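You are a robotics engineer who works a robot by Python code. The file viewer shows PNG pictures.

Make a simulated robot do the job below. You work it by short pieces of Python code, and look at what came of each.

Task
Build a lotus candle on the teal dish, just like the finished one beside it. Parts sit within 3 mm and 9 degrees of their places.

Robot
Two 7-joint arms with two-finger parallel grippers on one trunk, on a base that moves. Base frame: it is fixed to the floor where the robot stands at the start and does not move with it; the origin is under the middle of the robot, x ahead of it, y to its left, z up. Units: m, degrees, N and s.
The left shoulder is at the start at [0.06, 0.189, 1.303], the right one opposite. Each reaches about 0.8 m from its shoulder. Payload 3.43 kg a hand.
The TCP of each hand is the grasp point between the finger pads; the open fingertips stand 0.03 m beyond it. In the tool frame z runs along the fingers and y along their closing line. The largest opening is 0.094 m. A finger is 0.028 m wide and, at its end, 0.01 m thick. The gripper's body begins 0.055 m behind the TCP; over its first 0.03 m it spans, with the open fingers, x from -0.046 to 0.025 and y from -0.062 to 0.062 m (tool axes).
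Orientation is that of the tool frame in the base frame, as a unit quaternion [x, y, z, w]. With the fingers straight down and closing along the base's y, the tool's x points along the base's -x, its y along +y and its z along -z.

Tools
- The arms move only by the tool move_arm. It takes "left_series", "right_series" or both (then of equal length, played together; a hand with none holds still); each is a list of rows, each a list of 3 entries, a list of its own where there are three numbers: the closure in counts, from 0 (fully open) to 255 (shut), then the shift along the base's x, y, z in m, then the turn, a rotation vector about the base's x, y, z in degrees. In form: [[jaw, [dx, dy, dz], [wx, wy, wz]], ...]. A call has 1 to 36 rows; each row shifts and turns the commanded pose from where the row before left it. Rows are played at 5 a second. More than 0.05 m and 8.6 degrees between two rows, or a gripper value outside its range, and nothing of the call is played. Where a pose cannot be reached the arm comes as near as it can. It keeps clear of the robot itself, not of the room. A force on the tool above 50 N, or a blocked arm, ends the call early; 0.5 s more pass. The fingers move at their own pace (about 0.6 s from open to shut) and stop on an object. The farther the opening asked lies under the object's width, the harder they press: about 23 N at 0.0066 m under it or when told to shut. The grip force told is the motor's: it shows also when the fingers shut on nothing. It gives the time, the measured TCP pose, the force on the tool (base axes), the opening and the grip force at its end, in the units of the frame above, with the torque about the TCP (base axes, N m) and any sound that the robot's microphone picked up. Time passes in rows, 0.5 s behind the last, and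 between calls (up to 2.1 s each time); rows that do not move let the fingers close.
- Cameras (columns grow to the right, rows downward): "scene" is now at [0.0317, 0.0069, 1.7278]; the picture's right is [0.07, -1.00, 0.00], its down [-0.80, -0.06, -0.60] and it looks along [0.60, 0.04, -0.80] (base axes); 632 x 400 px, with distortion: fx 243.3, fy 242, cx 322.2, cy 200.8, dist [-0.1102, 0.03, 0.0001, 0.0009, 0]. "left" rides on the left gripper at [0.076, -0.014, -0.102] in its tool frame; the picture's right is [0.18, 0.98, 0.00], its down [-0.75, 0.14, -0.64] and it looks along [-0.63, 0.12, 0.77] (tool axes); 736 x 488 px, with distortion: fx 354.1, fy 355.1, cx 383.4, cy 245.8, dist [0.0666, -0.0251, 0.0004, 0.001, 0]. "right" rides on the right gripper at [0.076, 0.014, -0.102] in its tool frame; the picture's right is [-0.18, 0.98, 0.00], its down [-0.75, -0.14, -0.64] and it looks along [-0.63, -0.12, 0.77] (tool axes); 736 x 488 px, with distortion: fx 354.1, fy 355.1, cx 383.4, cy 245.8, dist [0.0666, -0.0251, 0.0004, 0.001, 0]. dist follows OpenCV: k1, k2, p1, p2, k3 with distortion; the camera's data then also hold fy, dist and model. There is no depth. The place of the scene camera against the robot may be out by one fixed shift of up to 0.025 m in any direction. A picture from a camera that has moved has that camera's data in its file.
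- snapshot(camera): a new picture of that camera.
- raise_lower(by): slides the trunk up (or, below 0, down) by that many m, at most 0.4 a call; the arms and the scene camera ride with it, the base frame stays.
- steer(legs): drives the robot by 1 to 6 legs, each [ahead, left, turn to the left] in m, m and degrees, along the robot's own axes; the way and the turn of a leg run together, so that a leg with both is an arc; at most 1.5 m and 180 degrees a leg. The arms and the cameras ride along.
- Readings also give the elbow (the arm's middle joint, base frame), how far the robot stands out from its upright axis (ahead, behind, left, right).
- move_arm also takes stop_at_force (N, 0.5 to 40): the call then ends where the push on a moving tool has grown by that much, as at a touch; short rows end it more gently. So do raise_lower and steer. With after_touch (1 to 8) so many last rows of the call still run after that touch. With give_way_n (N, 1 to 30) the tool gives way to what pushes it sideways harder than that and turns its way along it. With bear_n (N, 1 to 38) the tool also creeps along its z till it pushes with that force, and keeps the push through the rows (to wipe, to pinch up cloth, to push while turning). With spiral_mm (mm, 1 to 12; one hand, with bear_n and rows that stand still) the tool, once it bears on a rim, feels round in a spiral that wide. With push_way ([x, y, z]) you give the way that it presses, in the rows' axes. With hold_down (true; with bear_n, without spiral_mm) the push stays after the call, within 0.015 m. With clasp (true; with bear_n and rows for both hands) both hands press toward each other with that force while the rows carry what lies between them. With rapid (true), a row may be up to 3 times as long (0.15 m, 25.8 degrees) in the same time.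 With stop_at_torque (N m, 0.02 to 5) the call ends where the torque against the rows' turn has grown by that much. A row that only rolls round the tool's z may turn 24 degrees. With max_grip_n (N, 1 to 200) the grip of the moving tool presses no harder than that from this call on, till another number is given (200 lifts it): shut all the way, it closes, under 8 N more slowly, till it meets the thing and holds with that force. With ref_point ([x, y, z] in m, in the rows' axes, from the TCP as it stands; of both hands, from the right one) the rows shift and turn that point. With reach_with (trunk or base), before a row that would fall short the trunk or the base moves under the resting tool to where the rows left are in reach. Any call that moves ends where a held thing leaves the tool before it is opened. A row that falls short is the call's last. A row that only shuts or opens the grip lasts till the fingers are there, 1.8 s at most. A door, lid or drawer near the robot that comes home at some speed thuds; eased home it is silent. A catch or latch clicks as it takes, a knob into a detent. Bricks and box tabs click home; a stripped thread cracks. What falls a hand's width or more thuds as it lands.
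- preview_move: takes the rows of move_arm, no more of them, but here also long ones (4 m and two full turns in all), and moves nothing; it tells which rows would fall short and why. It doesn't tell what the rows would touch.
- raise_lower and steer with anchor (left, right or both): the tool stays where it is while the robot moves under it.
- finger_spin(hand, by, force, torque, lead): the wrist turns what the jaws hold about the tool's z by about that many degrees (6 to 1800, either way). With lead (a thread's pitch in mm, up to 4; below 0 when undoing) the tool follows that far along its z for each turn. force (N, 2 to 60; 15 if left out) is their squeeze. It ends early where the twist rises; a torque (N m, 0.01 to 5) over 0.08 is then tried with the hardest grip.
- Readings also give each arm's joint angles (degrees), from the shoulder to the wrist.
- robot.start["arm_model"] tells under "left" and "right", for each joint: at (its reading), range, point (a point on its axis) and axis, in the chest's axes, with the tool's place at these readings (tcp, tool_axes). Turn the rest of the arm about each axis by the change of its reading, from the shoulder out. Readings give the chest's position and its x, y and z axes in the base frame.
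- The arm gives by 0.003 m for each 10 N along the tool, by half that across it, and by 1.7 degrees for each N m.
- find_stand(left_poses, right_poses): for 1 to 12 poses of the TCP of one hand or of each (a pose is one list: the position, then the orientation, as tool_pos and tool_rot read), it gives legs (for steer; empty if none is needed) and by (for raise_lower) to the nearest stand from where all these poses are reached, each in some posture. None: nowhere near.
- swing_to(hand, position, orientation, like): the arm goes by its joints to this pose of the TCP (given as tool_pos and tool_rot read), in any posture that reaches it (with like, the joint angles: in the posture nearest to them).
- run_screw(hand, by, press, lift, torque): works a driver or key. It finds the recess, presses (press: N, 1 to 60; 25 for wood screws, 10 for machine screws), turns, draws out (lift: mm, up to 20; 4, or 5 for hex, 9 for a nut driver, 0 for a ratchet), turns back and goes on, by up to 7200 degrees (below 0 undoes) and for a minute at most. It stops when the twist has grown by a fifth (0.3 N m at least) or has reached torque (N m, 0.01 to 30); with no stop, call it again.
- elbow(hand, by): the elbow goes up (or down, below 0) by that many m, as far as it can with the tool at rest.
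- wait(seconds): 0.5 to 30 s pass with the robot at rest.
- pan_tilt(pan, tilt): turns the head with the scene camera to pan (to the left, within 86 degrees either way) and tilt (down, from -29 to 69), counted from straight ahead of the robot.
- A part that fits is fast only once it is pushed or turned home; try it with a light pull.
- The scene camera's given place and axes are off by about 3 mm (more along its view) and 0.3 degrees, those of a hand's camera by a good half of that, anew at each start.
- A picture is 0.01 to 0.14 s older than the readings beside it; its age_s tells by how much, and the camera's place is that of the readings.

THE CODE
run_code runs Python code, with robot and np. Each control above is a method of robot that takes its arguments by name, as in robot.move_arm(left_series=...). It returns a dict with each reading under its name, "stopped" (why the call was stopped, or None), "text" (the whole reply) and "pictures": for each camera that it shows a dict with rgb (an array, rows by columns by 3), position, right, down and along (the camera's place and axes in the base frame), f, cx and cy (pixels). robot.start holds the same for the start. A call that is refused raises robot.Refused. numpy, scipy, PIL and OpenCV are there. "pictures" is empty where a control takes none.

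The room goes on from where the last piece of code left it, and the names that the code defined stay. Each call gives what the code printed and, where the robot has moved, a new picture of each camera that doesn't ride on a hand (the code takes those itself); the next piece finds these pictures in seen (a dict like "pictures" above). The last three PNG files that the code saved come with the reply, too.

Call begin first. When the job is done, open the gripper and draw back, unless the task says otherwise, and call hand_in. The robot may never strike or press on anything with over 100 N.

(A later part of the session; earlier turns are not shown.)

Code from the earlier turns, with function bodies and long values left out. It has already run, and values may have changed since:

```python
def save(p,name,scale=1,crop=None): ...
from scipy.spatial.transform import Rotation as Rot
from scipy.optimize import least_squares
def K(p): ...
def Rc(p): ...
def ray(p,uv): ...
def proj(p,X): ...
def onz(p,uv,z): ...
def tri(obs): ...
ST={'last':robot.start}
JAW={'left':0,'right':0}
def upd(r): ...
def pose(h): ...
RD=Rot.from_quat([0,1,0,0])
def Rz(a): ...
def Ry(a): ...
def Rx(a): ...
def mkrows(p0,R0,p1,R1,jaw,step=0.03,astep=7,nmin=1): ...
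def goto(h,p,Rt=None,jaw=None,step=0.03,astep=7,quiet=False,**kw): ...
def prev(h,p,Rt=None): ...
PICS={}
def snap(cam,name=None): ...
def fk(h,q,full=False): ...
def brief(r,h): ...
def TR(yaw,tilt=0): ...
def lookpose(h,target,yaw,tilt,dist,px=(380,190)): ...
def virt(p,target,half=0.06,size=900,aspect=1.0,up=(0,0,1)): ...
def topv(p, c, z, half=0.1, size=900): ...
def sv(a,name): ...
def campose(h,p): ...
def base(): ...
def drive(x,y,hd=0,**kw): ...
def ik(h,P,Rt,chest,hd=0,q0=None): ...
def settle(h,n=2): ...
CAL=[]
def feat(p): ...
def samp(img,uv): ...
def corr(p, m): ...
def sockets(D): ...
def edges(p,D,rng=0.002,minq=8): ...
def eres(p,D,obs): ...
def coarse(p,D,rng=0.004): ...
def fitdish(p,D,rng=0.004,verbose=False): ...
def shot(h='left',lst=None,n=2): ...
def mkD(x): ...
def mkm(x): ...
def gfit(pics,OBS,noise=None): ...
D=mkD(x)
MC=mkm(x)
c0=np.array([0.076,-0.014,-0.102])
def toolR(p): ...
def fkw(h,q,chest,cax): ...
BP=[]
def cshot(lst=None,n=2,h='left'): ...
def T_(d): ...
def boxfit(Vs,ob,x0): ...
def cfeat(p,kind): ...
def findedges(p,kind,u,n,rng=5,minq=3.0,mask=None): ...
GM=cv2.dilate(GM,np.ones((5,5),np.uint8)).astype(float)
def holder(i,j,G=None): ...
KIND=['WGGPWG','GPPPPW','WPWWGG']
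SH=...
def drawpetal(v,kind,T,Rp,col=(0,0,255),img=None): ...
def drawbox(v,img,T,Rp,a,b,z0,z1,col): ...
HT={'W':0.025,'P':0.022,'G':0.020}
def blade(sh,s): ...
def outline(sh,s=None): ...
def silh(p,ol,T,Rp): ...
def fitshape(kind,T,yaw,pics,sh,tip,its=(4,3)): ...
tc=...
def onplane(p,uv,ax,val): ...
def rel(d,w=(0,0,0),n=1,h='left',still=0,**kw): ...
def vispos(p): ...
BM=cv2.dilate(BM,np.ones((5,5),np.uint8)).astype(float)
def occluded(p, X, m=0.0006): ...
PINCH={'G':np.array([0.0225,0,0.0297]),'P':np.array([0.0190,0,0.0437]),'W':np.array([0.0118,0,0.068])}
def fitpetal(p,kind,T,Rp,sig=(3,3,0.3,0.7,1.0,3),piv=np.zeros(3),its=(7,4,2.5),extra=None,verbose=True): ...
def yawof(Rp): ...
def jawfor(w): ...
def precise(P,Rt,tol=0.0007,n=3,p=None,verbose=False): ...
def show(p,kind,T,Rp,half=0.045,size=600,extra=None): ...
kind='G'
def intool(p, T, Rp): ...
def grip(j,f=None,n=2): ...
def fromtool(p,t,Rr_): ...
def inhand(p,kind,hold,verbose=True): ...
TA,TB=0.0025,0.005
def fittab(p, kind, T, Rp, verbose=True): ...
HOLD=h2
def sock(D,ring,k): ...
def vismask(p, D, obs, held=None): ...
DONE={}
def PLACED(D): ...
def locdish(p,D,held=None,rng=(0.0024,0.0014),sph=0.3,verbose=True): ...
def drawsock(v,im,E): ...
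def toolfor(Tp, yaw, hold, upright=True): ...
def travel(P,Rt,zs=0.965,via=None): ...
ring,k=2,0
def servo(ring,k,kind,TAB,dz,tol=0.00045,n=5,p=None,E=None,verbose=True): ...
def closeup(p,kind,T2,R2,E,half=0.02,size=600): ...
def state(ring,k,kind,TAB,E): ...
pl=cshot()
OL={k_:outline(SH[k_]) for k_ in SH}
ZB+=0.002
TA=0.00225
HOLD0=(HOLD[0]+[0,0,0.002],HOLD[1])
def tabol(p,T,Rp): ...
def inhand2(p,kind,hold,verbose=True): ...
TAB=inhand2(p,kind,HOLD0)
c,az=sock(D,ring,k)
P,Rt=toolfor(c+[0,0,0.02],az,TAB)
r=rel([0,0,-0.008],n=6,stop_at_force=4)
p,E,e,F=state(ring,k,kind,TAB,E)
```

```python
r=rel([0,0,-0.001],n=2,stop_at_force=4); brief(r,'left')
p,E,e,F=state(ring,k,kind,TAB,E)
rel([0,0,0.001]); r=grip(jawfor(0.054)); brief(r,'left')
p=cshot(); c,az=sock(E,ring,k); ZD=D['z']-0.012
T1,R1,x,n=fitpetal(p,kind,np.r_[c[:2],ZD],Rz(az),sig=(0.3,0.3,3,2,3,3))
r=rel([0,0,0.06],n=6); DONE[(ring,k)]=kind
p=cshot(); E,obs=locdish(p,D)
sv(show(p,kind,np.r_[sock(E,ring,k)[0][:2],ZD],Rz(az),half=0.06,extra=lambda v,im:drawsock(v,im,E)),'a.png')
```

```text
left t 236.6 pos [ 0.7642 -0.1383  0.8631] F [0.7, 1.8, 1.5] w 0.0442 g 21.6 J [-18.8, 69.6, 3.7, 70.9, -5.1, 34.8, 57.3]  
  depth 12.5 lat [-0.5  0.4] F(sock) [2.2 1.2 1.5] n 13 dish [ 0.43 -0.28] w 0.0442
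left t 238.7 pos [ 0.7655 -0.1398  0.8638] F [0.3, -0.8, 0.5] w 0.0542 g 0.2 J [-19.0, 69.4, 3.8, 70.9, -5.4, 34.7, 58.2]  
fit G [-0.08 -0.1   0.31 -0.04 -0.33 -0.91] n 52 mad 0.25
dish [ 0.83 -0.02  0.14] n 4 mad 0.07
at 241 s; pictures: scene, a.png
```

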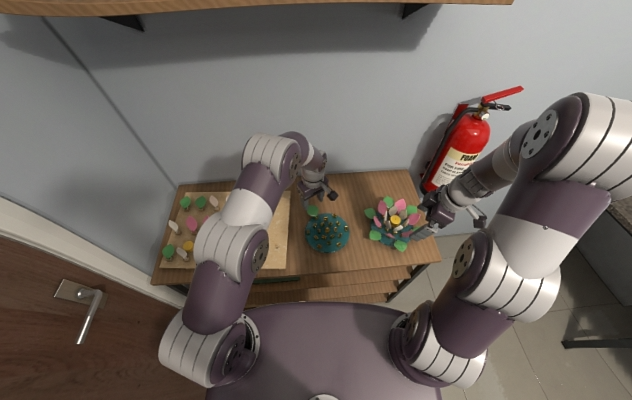

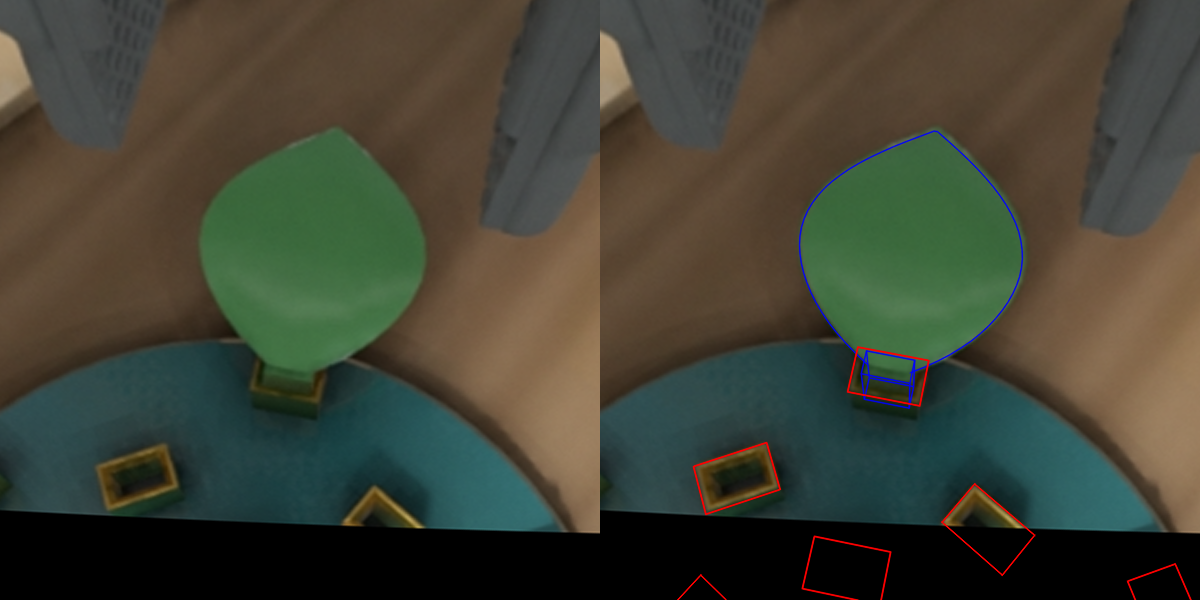

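```python
def curyaw():
    q=ST['last']['left_joint angles']; y=yawof(pose('left')[1]*RD.inv()); est=q[0]+q[6]+q[4]*0.8+base()[2]
    return y+360*round((est-y)/360)
def travel(P,Rt,yaw=None,zs=0.965):
    cur,Rc_=pose('left')
    if cur[2]<zs-0.005: goto('left',[cur[0],cur[1],zs],quiet=True); cur=pose('left')[0]
    y0=curyaw(); yaw=yawof(Rt*RD.inv()) if yaw is None else yaw
    n=int(np.ceil(abs(yaw-y0)/120)); P=np.array([P[0],P[1],zs]); rows=[]; a=cur;Ra=pose('left')[1]
    for m in range(1,max(n,1)+1):
        f=m/max(n,1); b=cur+(P-cur)*f; Rb=Rt if f==1 else TR(y0+(yaw-y0)*f)
        rows+=mkrows(a,Ra,b,Rb,JAW['left'],0.03,8); a,Ra=b,Rb
    rows+=[[JAW['left'],[0,0,0],[0,0,0]]]
    while rows:
        r=upd(robot.move_arm(left_series=rows[:36])); rows=rows[36:]
        if r['stopped'] or 'out of reach' in r['text']: brief(r,'left'); raise RuntimeError('travel')
    brief(r,'left'); return r
OPEN={'G':0.053,'P':0.052}; GZ={'G':0.047,'P':0.0615}
def pick(i,j):
    kind=KIND[i][j]; T0=holder(i,j); R0=Rz(1.2); off=np.array([PINCH[kind][0],0,GZ[kind]])
    JAW['left']=jawfor(OPEN[kind])
    travel(T0+R0.apply(off),TR(1.2),1.2)
    p=precise(T0+R0.apply(off)+[0,0,0.065],TR(1.2),tol=0.003,n=1)
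    T1,R1,x,n=fitpetal(p,kind,T0,R0)
    assert n>25 and abs(x[0])<4 and abs(x[1])<4
    yw=0.5*(1.2+yawof(R1)); Pg=T1+R1.apply(PINCH[kind])+[0,0,GZ[kind]-PINCH[kind][2]]; Pg[2]=T0[2]+GZ[kind]
    p=precise(Pg+[0,0,0.035],TR(yw),tol=0.0012,n=2,p=p)
    d=Pg-p['T']; r=rel(d,n=4,stop_at_force=3)
    if r['stopped']: brief(r,'left'); raise RuntimeError('touch on descent')
    for it in range(4):
        p=cshot(); T1,R1,x,n=fitpetal(p,kind,T0,R0,verbose=False); t,Rr_=intool(p,T1,R1); pin=t+Rr_.apply(PINCH[kind]); ez=Pg[2]-p['T'][2]
        print('  pinch off',(pin*1000).round(2),'ez %.1f'%(ez*1000),Rr_.as_rotvec(degrees=True).round(1))
        if (abs(pin[1])<0.00045 and abs(pin[0])<0.0015 and abs(ez)<0.0015) or it==3: break
        rel(Rz(yw).apply([pin[0]*0.7,pin[1]*0.9,ez*0.7]))
    grip(255,6); r=grip(255,23)
    p=cshot(); brief(ST['last'],'left'); T1,R1,x,n=fitpetal(p,kind,T0,R0); H0=intool(p,T1,R1)
    F=np.array(ST['last']['left_contact_force']); F[np.abs(F)<1]=0
    r=rel([F[0]*0.00012,F[1]*0.00012,0.016],n=5,stop_at_force=9)
    if r['stopped']: brief(r,'left'); raise RuntimeError('stuck in holder')
    rel([0,0,0.03],n=3); p=cshot(); TAB=inhand2(p,kind,H0); print('w',p['w'])
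    v=virt(p,fromtool(p,*TAB)[0]+[0.012,0,0.02],0.04,500); sv(np.hstack([v['rgb'],drawpetal(v,kind,*fromtool(p,*TAB))]),'pick.png')
    return kind,TAB,H0
def approach(ring,k,kind,TAB,yaw):
    c,az=sock(D,ring,k); assert abs((yaw-az+180)%360-180)<5
    P,Rt=toolfor(c+[0,0,0.02],az,TAB); travel(P,Rt,yaw,zs=max(0.965,0.905-TAB[0][2]))
    p=precise(P,Rt,tol=0.004,n=1)
    p,E,e=servo(ring,k,kind,TAB,0.011,tol=0.0012,n=2,p=p)
    p,E,e=servo(ring,k,kind,TAB,0.0025,p=p,E=E,tol=0.00045,n=5)
    sv(closeup(p,kind,*fromtool(p,*TAB),E,size=500),'appr.png')
    return p,E,e
def insert(ring,k,kind,TAB,E,e):
    r=rel([e[0]*0.5,e[1]*0.5,e[2]-0.0025-0.0055],n=5,stop_at_force=3)
    p,E,e,F=state(ring,k,kind,TAB,E)
    if e[2]<0.0035: sv(closeup(p,kind,*fromtool(p,*TAB),E,size=500),'ins.png'); return False,p,E,e
    for it in range(4):
        G=F.copy(); G[np.abs(G)<0.9]=0
        r=rel([G[0]*0.00012,G[1]*0.00012,-(0.0132-e[2])],n=5,stop_at_force=4)
        p,E,e,F=state(ring,k,kind,TAB,E)
        if e[2]>0.0114: break
    sv(closeup(p,kind,*fromtool(p,*TAB),E,size=500),'ins.png')
    return e[2]>0.0110,p,E,e
def release(ring,k,kind,E,w=None):
    rel([0,0,0.0005]); r=grip(jawfor(w or OPEN[kind]+0.001))
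    p=cshot(); E,obs=locdish(p,E,(kind,)+(np.r_[sock(E,ring,k)[0][:2],ZD],Rz(sock(E,ring,k)[1]))); c,az=sock(E,ring,k)
    T1,R1,x,n=fitpetal(p,kind,np.r_[c[:2],ZD],Rz(az),sig=(0.3,0.3,3,2,3,3))
    r=rel([0,0,0.06],n=5,stop_at_force=4); DONE[(ring,k)]=kind
    if r['stopped']: brief(r,'left')
    p=cshot(); sv(show(p,kind,np.r_[c[:2],ZD],Rz(az),half=0.06,size=500),'rel.png')
p=corr(CAL[0],MC); p2=corr(CAL[11],MC)
sv(np.hstack([topv(p,[0.70,-0.36],0.844,0.13,650),topv(p2,[0.70,-0.36],0.844,0.13,650)]),'a.png')
```

```text
at 241 s; pictures: a.png
```

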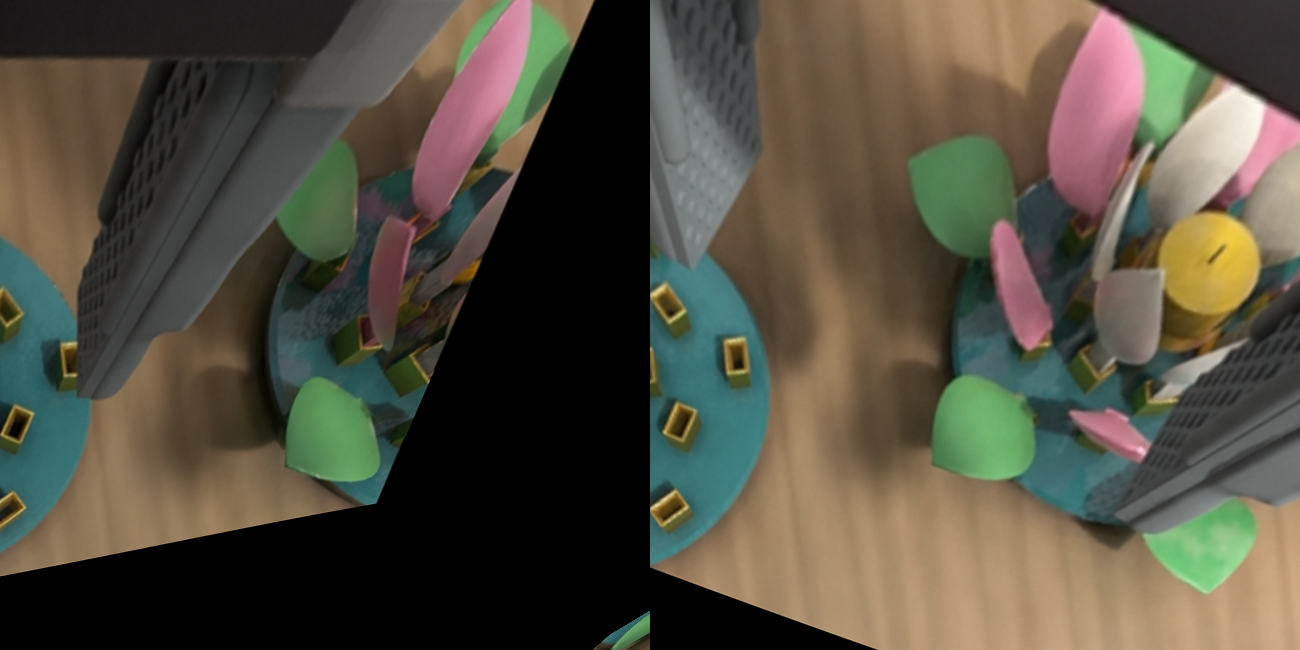

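```python
kind,TAB,H0=pick(0,1)
ring,k=2,5
p,E,e=approach(ring,k,kind,TAB,-24)
```

```text
left t 245.2 pos [0.5964 0.1123 0.9652] F [-0.2, -0.1, 0.1] w 0.0533 g 0.0 J [17.4, 30.1, 17.4, 117.4, 0.2, 15.2, -16.7]  
fit G [ 0.36  1.11  0.33  0.26 -1.28 -1.13] n 52 mad 0.54
  pinch off [  1.6    0.44 -19.2 ] ez -0.5 [ 0.4 -0.8 -0. ]
  pinch off [  0.76   0.45 -18.51] ez 0.1 [ 0.4 -0.9 -0.1]
left t 255.2 pos [0.5947 0.1153 0.8591] F [1.5, 0.6, -0.4] w 0.0442 g 22.6 J [18.0, 46.9, 23.7, 106.8, -2.3, 2.7, -14.9]  
fit G [ 0.49  0.8   0.24  0.03 -1.2  -1.17] n 39 mad 0.40
inhand2 d [ 0.15 -0.16  0.02  0.14  1.84  1.4 ] n 7 10 41 -> [-21.73   0.2  -46.09] [0.07 0.48 0.83]
w 0.0442
left t 262.6 pos [ 0.771  -0.2314  0.964 ] F [-0.2, 0.2, -0.9] w 0.0442 g 22.8 J [-26.8, 65.2, 0.6, 61.1, -0.1, 52.3, 2.1]  
  servo err [-2.    0.8  -7.49] [-0.16 -0.01  0.01] n 12 dish [ 0.75 -0.23] -0.05
  servo err [-0.06  0.41 -1.33] [-0.21  0.03 -0.07] n 12 dish [0.33 0.19] -0.14
  servo err [-0.18  0.32 -0.03] [-0.18  0.02 -0.04] n 13 dish [-0.1   0.17] -0.17
  servo err [-0.18  0.32 -8.53] [-0.18  0.02 -0.04] n 13 dish [-0.1   0.18] -0.17
  servo err [ 0.8  -0.79  0.03] [-0.2   0.02  0.06] n 14 dish [ 0.71 -0.18] -0.01
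  servo err [-0.32 -0.81  0.17] [-0.15  0.05  0.04] n 11 dish [0.11 0.33] -0.0
  servo err [-0.29  1.04 -1.52] [-0.11  0.01 -0.05] n 13 dish [ 0.61 -0.32] -0.16
  servo err [ 0.73 -0.04  0.39] [-0.16 -0.06 -0.  ] n 14 dish [ 0.31 -0.28] -0.1
  servo err [ 0.05 -0.02 -0.21] [-0.13  0.07 -0.05] n 13 dish [0.39 0.42] -0.11
at 273 s; pictures: scene, pick.png, appr.png
```

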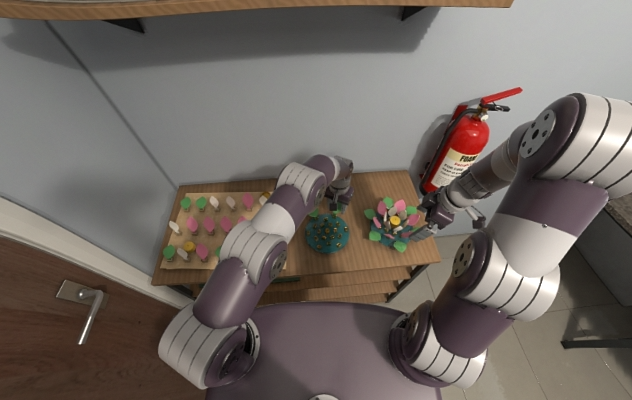

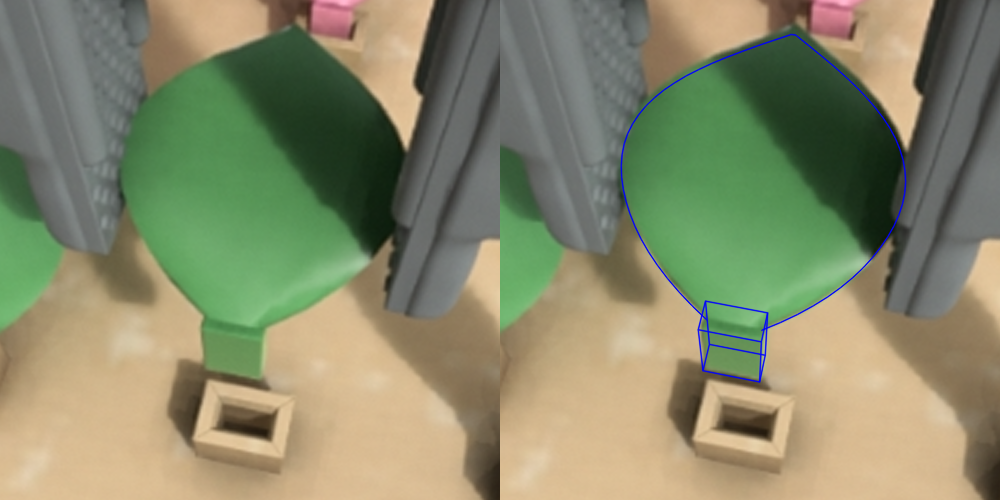

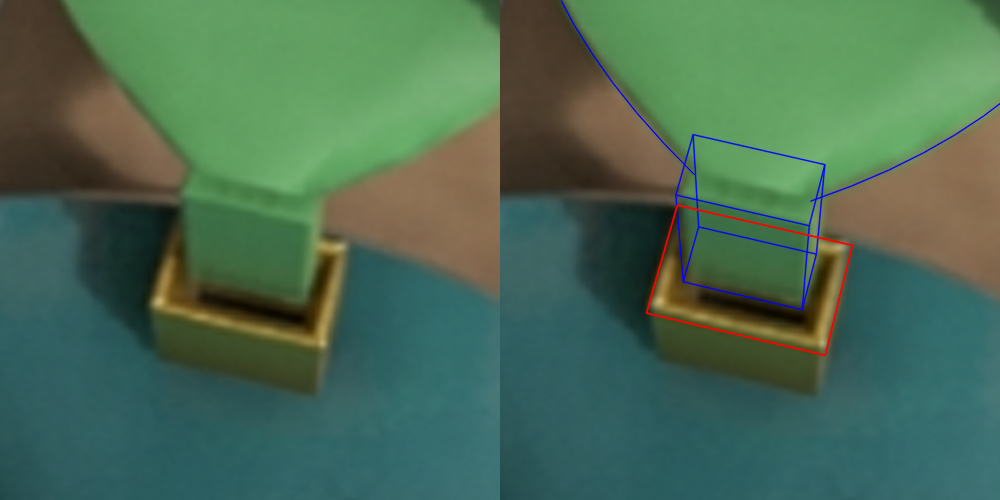

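```python
ok,p,E,e=insert(ring,k,kind,TAB,E,e); print(ok)
if ok: release(ring,k,kind,E)
```

```text
depth 5.7 lat [ 0.38 -0.26] F(sock) [-0.4 -1.7  0.2] n 14 dish [ 1.01 -0.05] w 0.0442
  depth 12.8 lat [-0.56 -0.11] F(sock) [ 0.1 -0.6  0.5] n 15 dish [-0.01  0.16] w 0.0442
True
dish [-0.02 -0.72 -0.08] n 15 mad 0.20
fit G [-0.16  0.09 -0.13 -0.29 -0.5  -0.55] n 52 mad 0.18
at 282 s; pictures: scene, ins.png, rel.png
```

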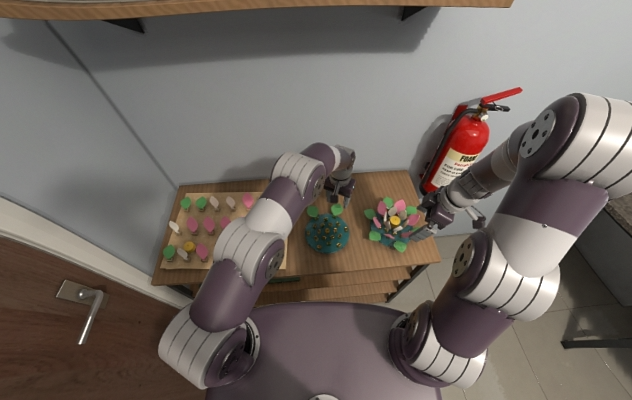

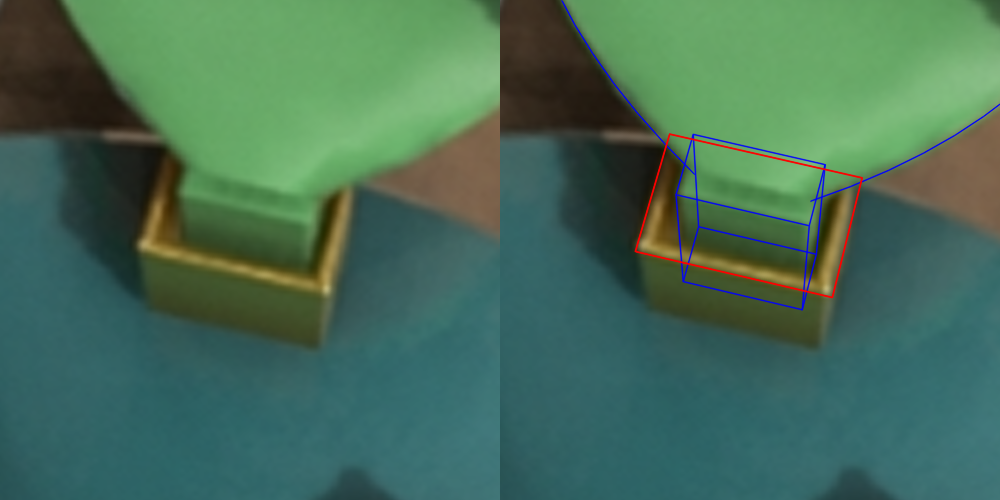

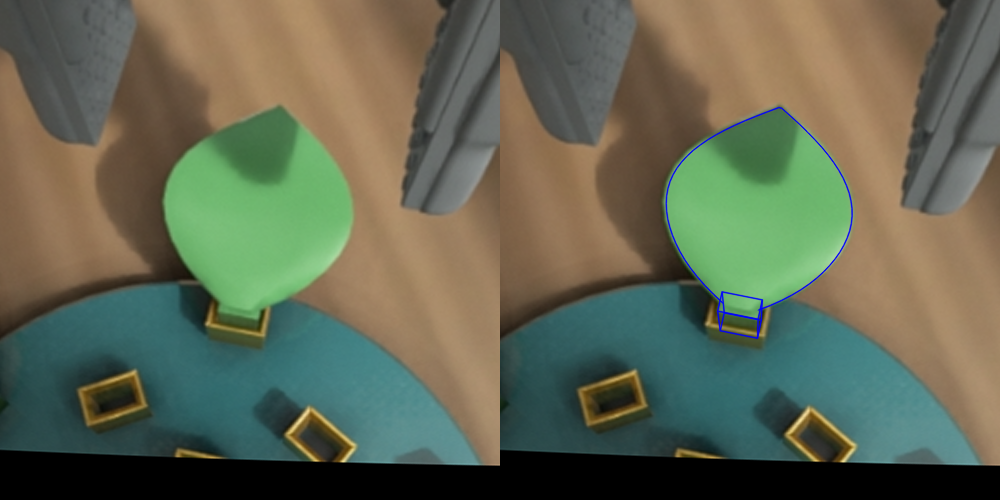

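```python
sc=seen['scene']
def vline(obs):
    A=[];b=[]
    for p_,uv in obs:
        d=ray(p_,uv)[:2]; n=np.array([d[1],-d[0]])/np.linalg.norm(d); A.append(n); b.append(n@p_['position'][:2])
    return np.linalg.lstsq(np.array(A),np.array(b),rcond=None)[0]
print('corner',vline([(PICS['sh0'],np.array([262,40])/1.6),(PICS['sh0'],np.array([340,420])/1.6),(sc,(80,74)),(sc,(160,172))]))
print('frame',vline([(PICS['sh0'],np.array([100,122])/1.6),(PICS['sh0'],np.array([232,440])/1.6),(sc,(3,199)),(sc,(78,243))]))
kind,TAB,H0=pick(0,2)
ring,k=2,4
p,E,e=approach(ring,k,kind,TAB,-84)
ok,p,E,e=insert(ring,k,kind,TAB,E,e); print(ok)
if ok: release(ring,k,kind,E)
```

```text
corner [0.874  0.4737]
frame [0.4949 0.448 ]
left t 287.1 pos [0.5912 0.1821 0.9666] F [1.0, 0.3, 0.2] w 0.0533 g 0.1 J [28.8, 28.5, 23.1, 108.6, 0.4, 19.5, -27.9]  
fit G [ 0.34  1.95  0.28  0.26 -1.09 -0.86] n 52 mad 0.45
  pinch off [  1.04   0.81 -19.58] ez -0.7 [ 0.1 -0.6 -0.2]
  pinch off [ -0.03   0.37 -18.56] ez 0.7 [ 0.  -0.  -0.3]
left t 298.0 pos [0.5938 0.1823 0.8588] F [-0.5, -0.2, -0.7] w 0.0444 g 22.2 J [28.7, 45.4, 28.1, 97.9, 0.7, 8.6, -28.6]  
fit G [-0.17  2.65  0.06 -0.09 -0.31 -0.23] n 44 mad 0.38
inhand2 d [ 0.18 -0.08 -0.    0.09  0.65  1.29] n 7 10 44 -> [-21.53  -0.13 -46.95] [0.2  0.24 1.54]
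w 0.0444
left t 306.9 pos [ 0.6991 -0.2825  0.9669] F [0.4, -0.4, -0.7] w 0.0444 g 21.7 J [-35.5, 54.3, 10.1, 69.2, 0.4, 46.1, -50.1]  
  servo err [ 1.19 -0.68 -6.39] [-0.13 -0.16  0.16] n 12 dish [-0.13 -0.02] -0.11
  servo err [-0.01  0.84 -1.59] [-0.08 -0.02  0.16] n 13 dish [ 0.6 -0.3] -0.14
  servo err [0.21 0.62 0.72] [-0.07 -0.06  0.17] n 12 dish [0.54 0.41] -0.13
  servo err [ 0.21  0.62 -7.78] [-0.07 -0.06  0.17] n 12 dish [0.53 0.41] -0.13
  servo err [ 0.06 -0.87  0.94] [-0.01 -0.17  0.2 ] n 14 dish [-0.17 -1.4 ] -0.04
  servo err [ 0.09  0.07 -0.48] [ 0.01 -0.03  0.19] n 13 dish [ 0.56 -0.41] -0.09
  depth 5.1 lat [-0.57  0.19] F(sock) [-1.   1.3 -0.4] n 15 dish [-0.37  0.05] w 0.0444
  depth 12.5 lat [-0.38  0.01] F(sock) [1.5 0.1 2.9] n 15 dish [ 0.77 -0.62] w 0.0444
True
dish [ 0.13 -0.05  0.01] n 14 mad 0.20
fit G [-0.02  0.05  0.95 -1.9   0.   -2.19] n 52 mad 0.34
at 323 s; pictures: scene, appr.png, ins.png, rel.png
```

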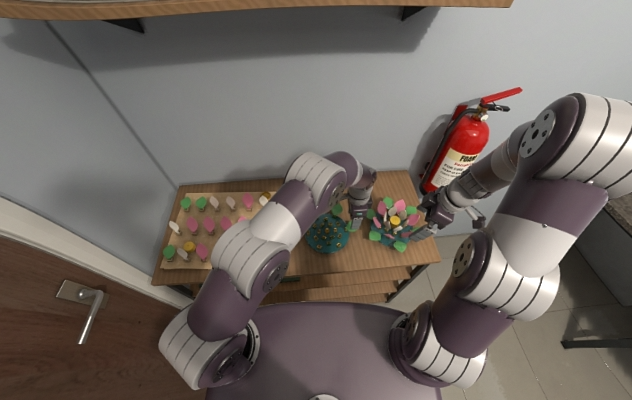

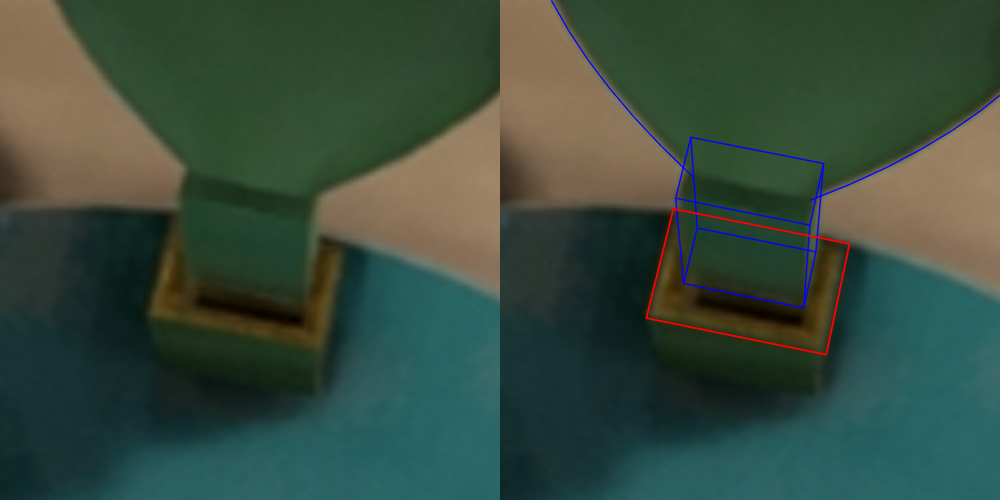

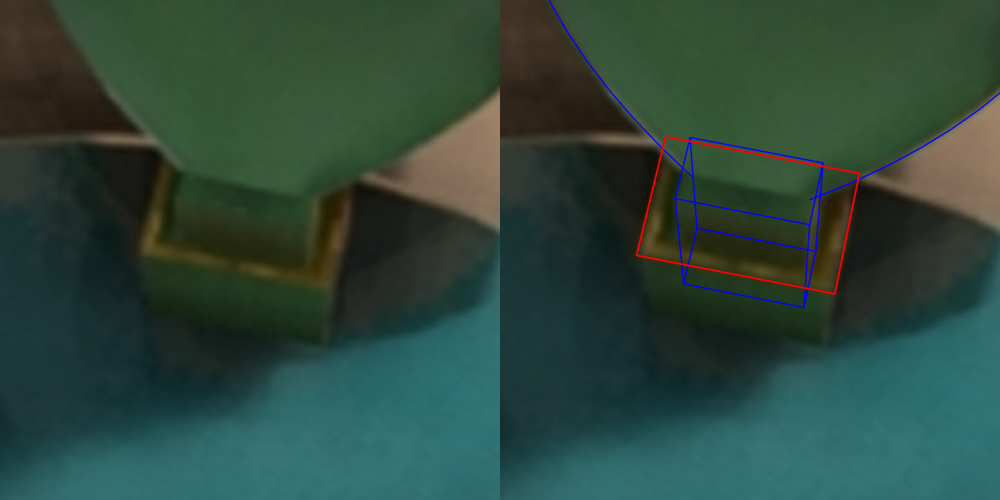

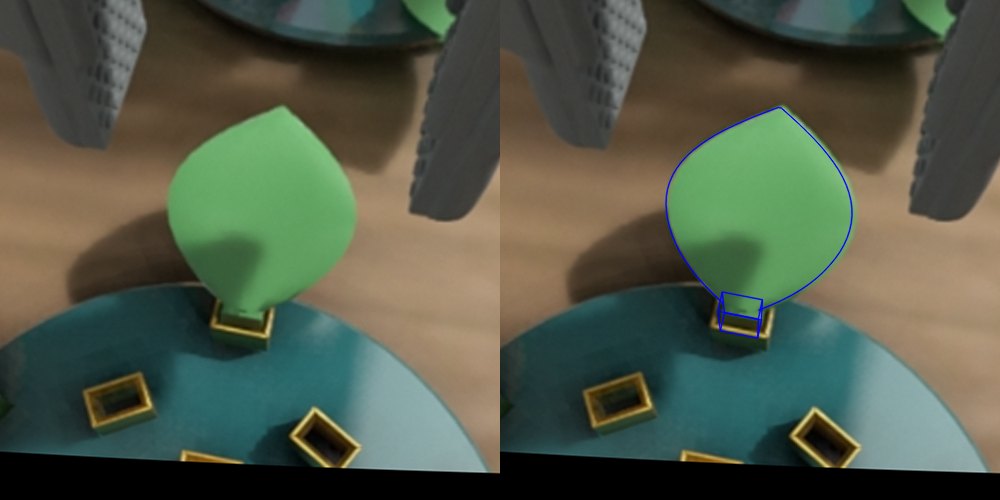

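```python
for uv in [(217,412),(945,500),(108,556),(1038,643),(0,700),(1104,700)]: print(uv,onplane(tc,np.array(uv)/1.5,0,0.025))
for i in range(3):
    for j in range(6):
        kd=KIND[i][j]; res=[]
        for p_ in BP:
            p_.setdefault('T',p_['position']-toolR(p_).apply(c0)); p_.setdefault('R',toolR(p_))
            u=proj(p_,holder(i,j)+[0.015,0,0.03])
            if 20<u[0]<716 and 20<u[1]<270 and samp(GM,u[None])[0]<0.1:
                T1,R1,x,n=fitpetal(p_,kd,holder(i,j)+[0,0.001*j,0],Rz(1.2),verbose=False,sig=(3,3,0.3,0.5,0.5,1))
                if n>30: res.append((T1+R1.apply(PINCH[kd])-holder(i,j)-Rz(1.2).apply(PINCH[kd]))[:2]*1000)
        print(i,j,kd,np.round(res,1).tolist())
WP=[]
JAW['left']=0
travel([0.62,0.15,1.0],TR(70),70,zs=1.0); goto('left',[0.62,0.15,1.0],TR(90,15)); cshot(WP)
goto('left',[0.56,0.27,1.0],TR(45,10)); cshot(WP)
goto('left',[0.70,0.25,1.0],TR(100,10),astep=8); cshot(WP)
for n_,p_ in zip('abc',WP): save(p_,n_+'.png',1.3)
```

```text
(217, 412) [ 0.025  -0.0456 -0.0566]
(945, 500) [ 0.025   0.0458 -0.056 ]
(108, 556) [ 0.025  -0.0457 -0.0743]
(1038, 643) [ 0.025   0.0457 -0.0742]
(0, 700) [ 0.025  -0.0459 -0.0855]
(1104, 700) [ 0.025   0.0492 -0.0794]
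0 0 W [[0.0, -0.5], [0.9, -1.4]]
0 1 G [[0.6, 0.2], [0.4, 1.0], [0.5, 0.4]]
0 2 G [[0.3, 1.0], [0.2, 1.2]]
0 3 P [[0.3, 0.9], [0.5, 1.6], [0.2, 1.7]]
0 4 W [[0.6, 3.0], [0.4, 2.6]]
0 5 G [[0.5, 3.4], [0.3, 2.4]]
1 0 G [[-0.5, -0.6]]
1 1 P [[0.7, -0.2], [-0.4, 0.8], [-0.3, 0.2], [-0.0, -0.1]]
1 2 P [[-0.5, 1.1], [-0.4, 1.2], [-0.3, 0.9], [-0.7, 0.5]]
1 3 P [[-0.6, 1.6], [-0.7, 1.5], [0.2, 1.3], [2.0, 1.9], [0.5, 1.8]]
1 4 P [[-0.4, 1.7], [-0.0, 2.2], [1.7, 2.5], [0.5, 2.4]]
1 5 W [[-0.0, 3.8]]
2 0 W [[-1.1, -0.1]]
2 1 P [[-1.2, 0.1], [1.6, 0.6], [0.4, 0.2]]
2 2 W [[-1.5, 1.3], [1.7, 1.7]]
2 3 W [[-1.7, 1.1], [-1.3, 2.4]]
2 4 G [[0.2, 2.8]]
2 5 G [[1.8, 4.2], [0.4, 3.9]]
left t 328.8 pos [0.6238 0.1484 1.0011] F [-0.3, 0.4, -0.3] w 0.0941 g 0.0 J [21.7, 24.7, 22.3, 105.7, 0.5, 27.0, 47.9]  
left t 330.7 pos [0.6189 0.1484 1.0004] F [-0.7, 0.2, 0.2] w 0.0941 g 0.1 J [13.7, 20.5, 29.7, 105.8, -36.5, 25.1, 109.8]  
left t 333.2 pos [0.5586 0.2707 0.9996] F [-0.4, 0.2, 0.3] w 0.0941 g 0.1 J [43.2, 34.1, 3.0, 123.4, -0.3, 9.2, 2.2]  
left t 336.2 pos [0.7003 0.2507 1.0003] F [-1.0, 0.8, 1.1] w 0.0941 g 0.2 J [25.7, 50.2, -1.3, 91.1, -15.4, 38.1, 86.3]
at 337 s; pictures: scene, a.png, b.png, c.png
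```

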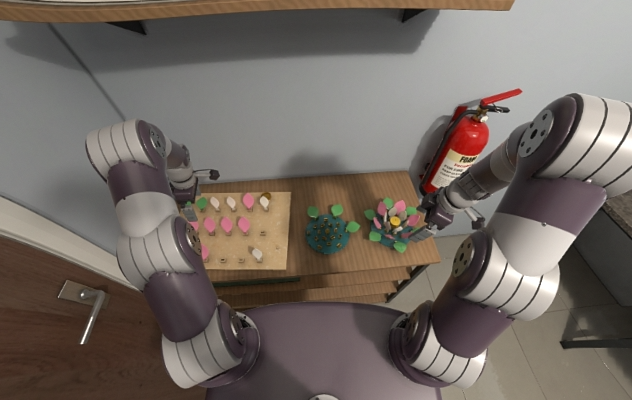

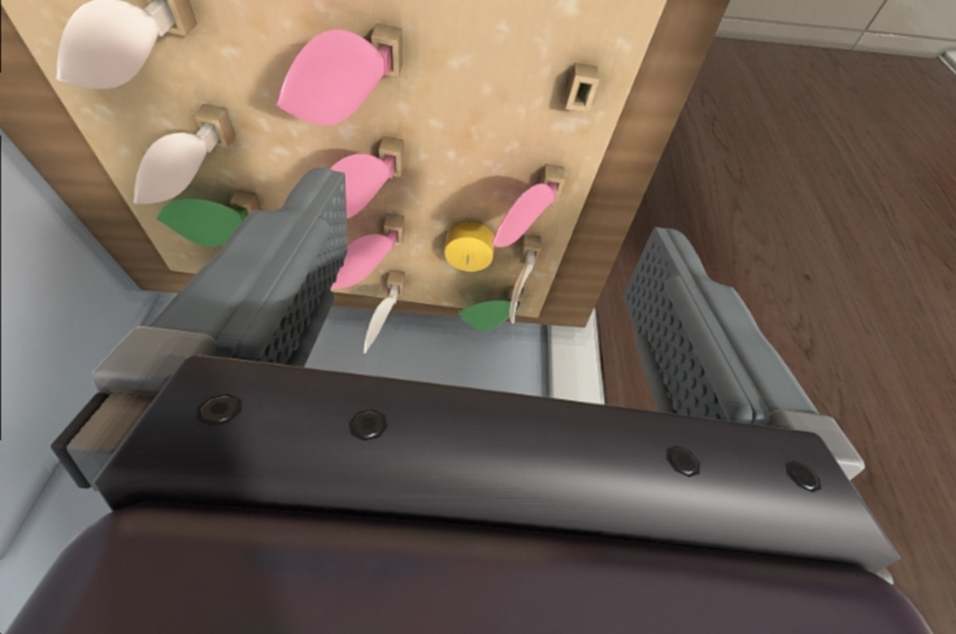

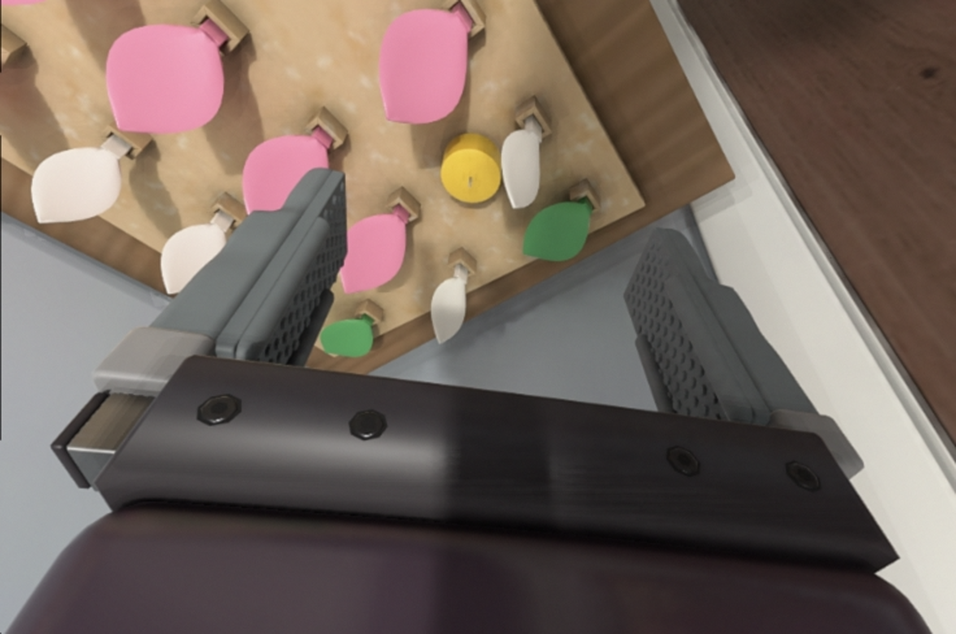

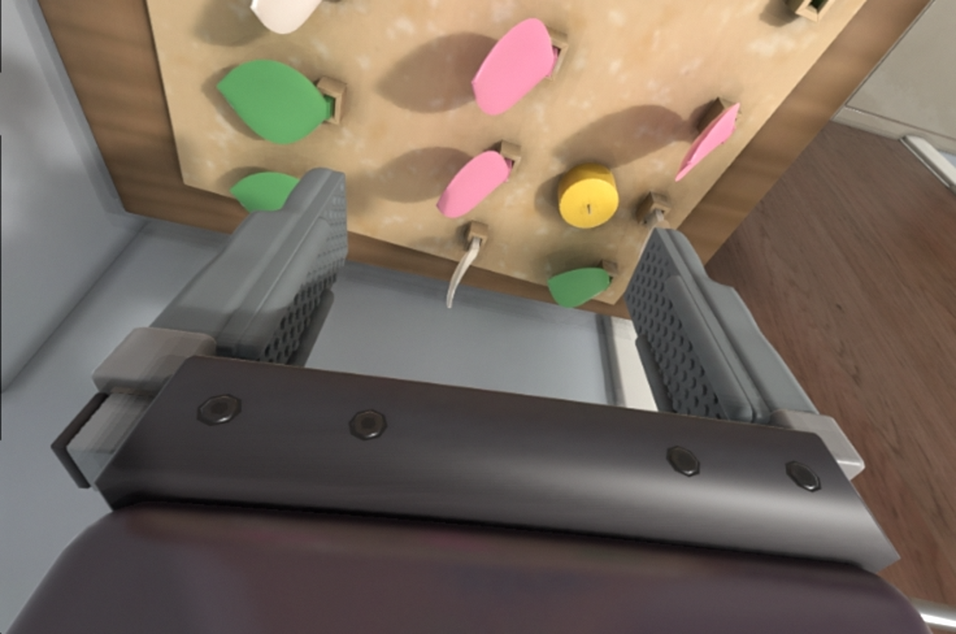

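```python
print('frame edge',vline([(WP[0],np.array([551,360])/1.3),(WP[1],np.array([703,235])/1.3),(WP[2],np.array([615,360])/1.3)]))
print('corner',vline([(WP[0],np.array([20,535])/1.3),(WP[2],np.array([40,345])/1.3),(PICS['side3'],np.array([712,420])/1.5)]))
print('candle',tri([(WP[0],np.array([468,262])/1.3),(WP[1],np.array([471,186])/1.3),(WP[2],np.array([589,211])/1.3)]))
GRID=np.array([0.5750,0.0486,1.2,0.1079,0.0659])
for b in [(0.2265,-0.174,0),(0.235,-0.08,0),(0.235,0,0),(0.235,0.03,0)]:
    ch=np.array([b[0],b[1],1.20]); print(b)
    for nm,P,yw in [('G05',holder(0,5)+[.0225,0,.047],1),('G24',holder(2,4)+[.0225,0,.047],1),('G25',holder(2,5)+[.0225,0,.047],1),('G25up',holder(2,5)+[.0225,0,.15],1),('P21',holder(2,1)+[.02,0,.15],1),('cup',[0.848,0.06,0.85],0),('cupup',[0.848,0.06,0.95],0),('s156',[0.6035,-0.1546,0.865],156),('s216',[0.613,-0.247,0.865],-144),('s96',[0.679,-0.1,0.865],96)]:
        q,e=ik('left',P,TR(yw),ch,b[2]); print('  ',nm,q.round(0),round(e,1))
```

```text
frame edge [0.5118 0.4572]
corner [0.9172 0.4891]
candle (array([0.618 , 0.3174, 0.8366]), [array([0.2, 0.4]), array([-0.5, -1.2]), array([-0.7,  0.6])])
(0.2265, -0.174, 0)
   G05 [ 50.  58.  25.  63.  -0.  34. -49.] 0.0
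   G24 [ 30.  96. -12.  37.  -0.  53. -29.] 21.8
   G25 [ 35.  99. -12.  29.  -0.  53. -34.] 40.6
   G25up [ 35.  83. -12.  45.  -0.  53. -34.] 39.7
   P21 [ 11.  62.   6.  60.  -0.  52. -10.] 0.0
   cup [  5.  93. -12.  45.   0.  53.  -5.] 2.9
   cupup [  5.  76. -12.  61.   0.  53.  -5.] 7.2
   s156 [ -28.   66.  -12.  120.   -5.    7. -170.] 2.1
   s216 [ -39.   52.   22.   84.    0.   22. -106.] 0.0
   s96 [-16.  54.  17.  90.   0.  19. 112.] 0.0
(0.235, -0.08, 0)
   G05 [ 42.  52.  18.  95.  -0.  11. -41.] 10.8
   G24 [ 22.  82.   5.  40.  -0.  53. -21.] 0.0
   G25 [ 28.  93. -12.  43.  -0.  53. -27.] 10.6
   G25up [ 28.  76. -12.  58.  -0.  53. -27.] 15.0
   P21 [ 1. 57. 10. 66.  0. 48. -0.] 0.0
   cup [-5. 86. -1. 41.  0. 53.  5.] 0.0
   cupup [ -5.  75. -12.  62.   0.  53.   5.] 3.9
   s156 [ -40.   52.   19.   90.    0.   19. -164.] 0.0
   s216 [-48.  62.  13.  73.   0.  31. -96.] 3.0
   s96 [-28.  57.  16.  82.   0.  25. 124.] 0.0
(0.235, 0, 0)
   G05 [ 32.  42.  35.  93.  -0.  11. -31.] 0.0
   G24 [ 14.  66.  34.  28.  -0.  52. -13.] 0.0
   G25 [ 21.  76.  15.  35.  -0.  53. -20.] 0.0
   G25up [ 21.  73. -12.  66.  -0.  53. -20.] 2.0
   P21 [-8. 64. -5. 73.  0. 48.  9.] 0.0
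   cup [-13.  93. -12.  44.   0.  53.  13.] 5.0
   cupup [-13.  77. -12.  60.   0.  53.  13.] 8.9
   s156 [ -48.   60.   14.   77.    0.   29. -156.] 1.3
   s216 [-54.  91. -24.  66.   0.  47. -90.] 0.0
   s96 [-37.  63.  13.  73.   0.  31. 133.] 3.3
(0.235, 0.03, 0)
   G05 [ 28.  46.  25. 103.  -0.   6. -27.] 0.0
   G24 [ 11.  73.   9.  55.  -0.  43. -10.] 0.0
   G25 [ 18.  71.  24.  33.  -0.  52. -17.] 0.0
   G25up [ 18.  62.   6.  58.  -0.  53. -17.] 0.0
   P21 [-11.  59.   8.  63.   0.  50.  12.] 0.0
   cup [-16.  94. -12.  42.   0.  53.  16.] 8.6
   cupup [-16.  77. -12.  58.   0.  53.  16.] 12.0
   s156 [ -50.   63.   12.   72.    0.   32. -154.] 3.4
   s216 [-56.  90. -12.  48.   0.  53. -89.] 2.5
   s96 [-40.  66.  11.  68.   0.  34. 135.] 5.7
at 337 s; pictures: none, as the robot has not moved
```

```python
prev('right',[0.58,-0.62,1.08],TR(50,10))
goto('right',[0.58,-0.62,1.08],TR(50,10))
travel([0.60,0.28,0.97],TR(1),1,zs=0.97)
kind,TAB,H0=pick(0,5)
ring,k=2,3
travel([0.62,0.2,0.965],TR(-10),-10)
p,E,e=approach(ring,k,kind,TAB,-144)
ok,p,E,e=insert(ring,k,kind,TAB,E,e); print(ok)
if ok: release(ring,k,kind,E)
```

```text
right hand would fall short: row 4 (row 4: joint 5 at its end (1 is at the shoulder); short by 0.015 m and 1.0 degrees; another posture of the arm reaches the last pose; with reach_with the robot looks for a place from which the rows are in reach)
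right t 338.6 pos [ 0.583 -0.621  1.08 ] F [0.3, -0.3, 0.8] w 0.0941 g 0.1 J [46.9, 34.1, -8.5, 113.2, -163.4, -43.3, 70.7]  
left t 341.7 pos [0.5999 0.2812 0.9704] F [0.9, -0.6, 0.0] w 0.0941 g 0.1 J [40.1, 43.9, 4.4, 103.4, -0.3, 28.2, -38.9]  
left t 343.0 pos [0.5943 0.3756 0.9656] F [-0.1, 0.1, 0.5] w 0.0534 g 0.0 J [49.8, 53.7, 0.5, 87.2, 0.5, 38.5, -48.9]  
fit G [ 0.5   0.47  0.19  0.17 -0.7  -0.19] n 52 mad 0.37
  pinch off [  0.52   0.87 -18.07] ez 0.8 [-0.1 -0.8 -0.1]
  pinch off [  0.68   0.57 -19.16] ez -0.4 [-0.1 -1.  -0. ]
  pinch off [  0.74  -0.73 -18.99] ez -0.0 [-0.2 -0.7 -0.1]
  pinch off [  0.88  -0.06 -18.94] ez 0.1 [-0.2 -0.6 -0.1]
left t 355.8 pos [0.5906 0.3789 0.8586] F [0.6, 1.6, -0.4] w 0.0442 g 22.3 J [50.1, 67.1, 4.3, 78.9, -0.7, 29.2, -48.6]  
fit G [ 0.09  0.38  0.05 -0.11 -0.49  0.27] n 44 mad 0.23
inhand2 d [ 0.13  0.   -0.01  0.14 -0.45  0.74] n 7 10 43 -> [-21.38  -0.49 -47.04] [-0.52 -0.92  1.34]
w 0.0442
left t 362.0 pos [0.6193 0.199  0.9651] F [0.3, -0.4, 0.2] w 0.0442 g 21.9 J [29.0, 38.2, 11.2, 107.2, 0.1, 23.5, -38.9]  
left t 366.6 pos [ 0.617  -0.2431  0.9661] F [-0.3, -0.2, -0.9] w 0.0442 g 22.3 J [-38.2, 42.4, 9.5, 98.8, -1.1, 28.6, -106.0]  
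  servo err [ 1.39  1.33 -8.99] [ 0.03 -0.17 -0.18] n 13 dish [ 0.25 -0.43] -0.21
  servo err [ 0.81  0.1  -0.62] [ 0.08 -0.22 -0.23] n 13 dish [-0.43  0.01] -0.14
  servo err [ 0.81  0.09 -9.12] [ 0.08 -0.22 -0.22] n 13 dish [-0.44  0.02] -0.13
  servo err [-0.11 -0.08  0.12] [ 0.06 -0.25 -0.18] n 12 dish [-0.32 -0.63] -0.09
  depth 6.4 lat [0.32 0.01] F(sock) [-0.1  0.6  0.5] n 14 dish [-0.23 -0.25] w 0.0442
  depth 12.5 lat [ 0.32 -0.07] F(sock) [1.2 1.1 0.2] n 13 dish [ 0.14 -0.2 ] w 0.0442
True
dish [ 0.2  -0.15 -0.04] n 12 mad 0.16
fit G [ 0.17 -0.   -0.76 -0.12  1.48 -0.4 ] n 52 mad 0.15
at 381 s; pictures: scene, appr.png, ins.png, rel.png
```

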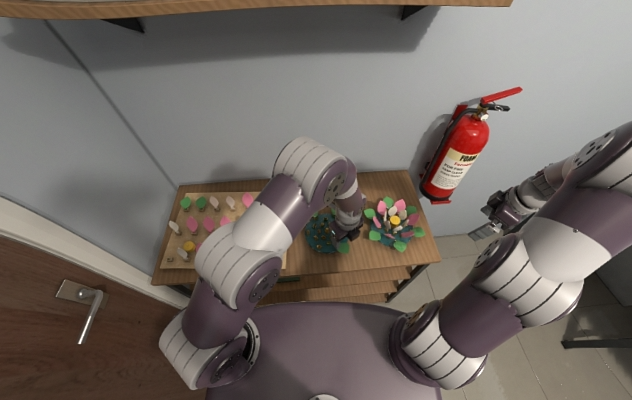

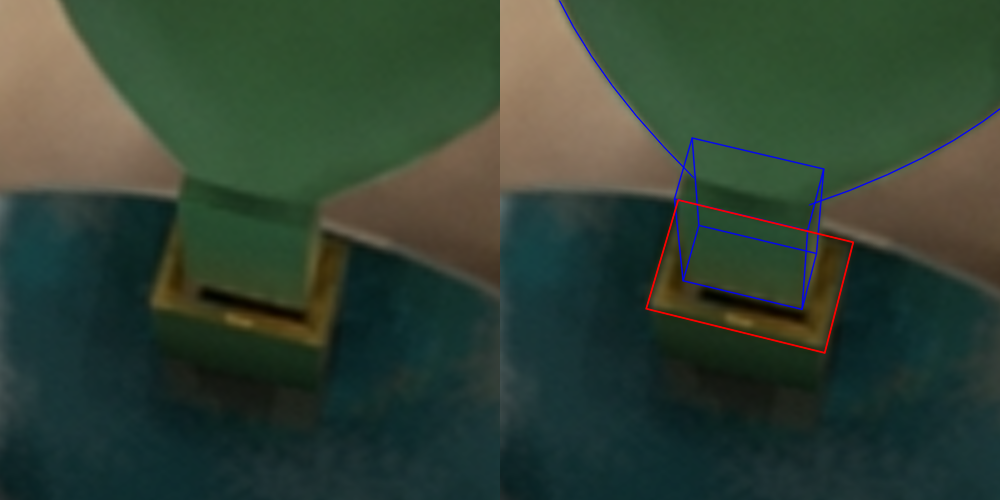

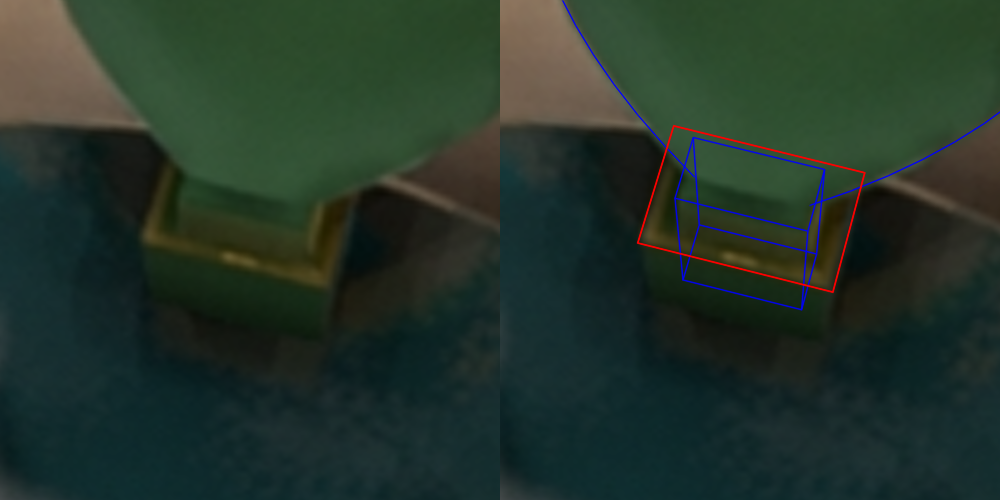

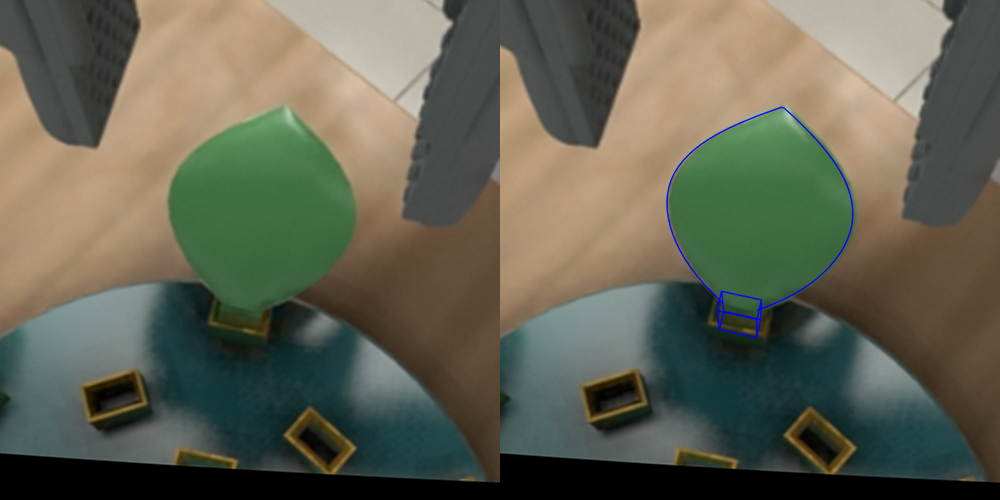

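```python
JAW['left']=0
travel([0.64,-0.16,0.985],TR(-40),-40,zs=0.985)
drive(0.228,0.02)
travel([0.655,-0.17,0.97],TR(-40),-40,zs=0.97)
p=cshot(); E,obs=fitdish(p,D,0.006,True); E,obs=locdish(p,E); print(np.array(E['c'])-D['c'])
save(p,'a.png',1.3)
```

```text
left t 384.7 pos [ 0.6401 -0.1585  0.9816] F [0.1, 0.8, 0.1] w 0.0942 g 0.1 J [-26.1, 35.4, 13.8, 102.6, -0.3, 28.4, -13.7]  
base [0.23, 0.0203, 0.3] chest [0.2332, 0.0219, 1.2026] 
left t 389.1 pos [ 0.654  -0.1703  0.9723] F [0.7, 0.4, 0.4] w 0.0942 g 0.1 J [-46.5, 60.1, 2.8, 66.6, 0.2, 50.5, 6.0]  
score 72 [ 0.6883 -0.192 ] ph 6.10 66 mad 0.06
dish [ 0.   -0.01 -0.02] n 62 mad 0.06
[-0.0004  0.0005]
at 390 s; pictures: scene, a.png
```

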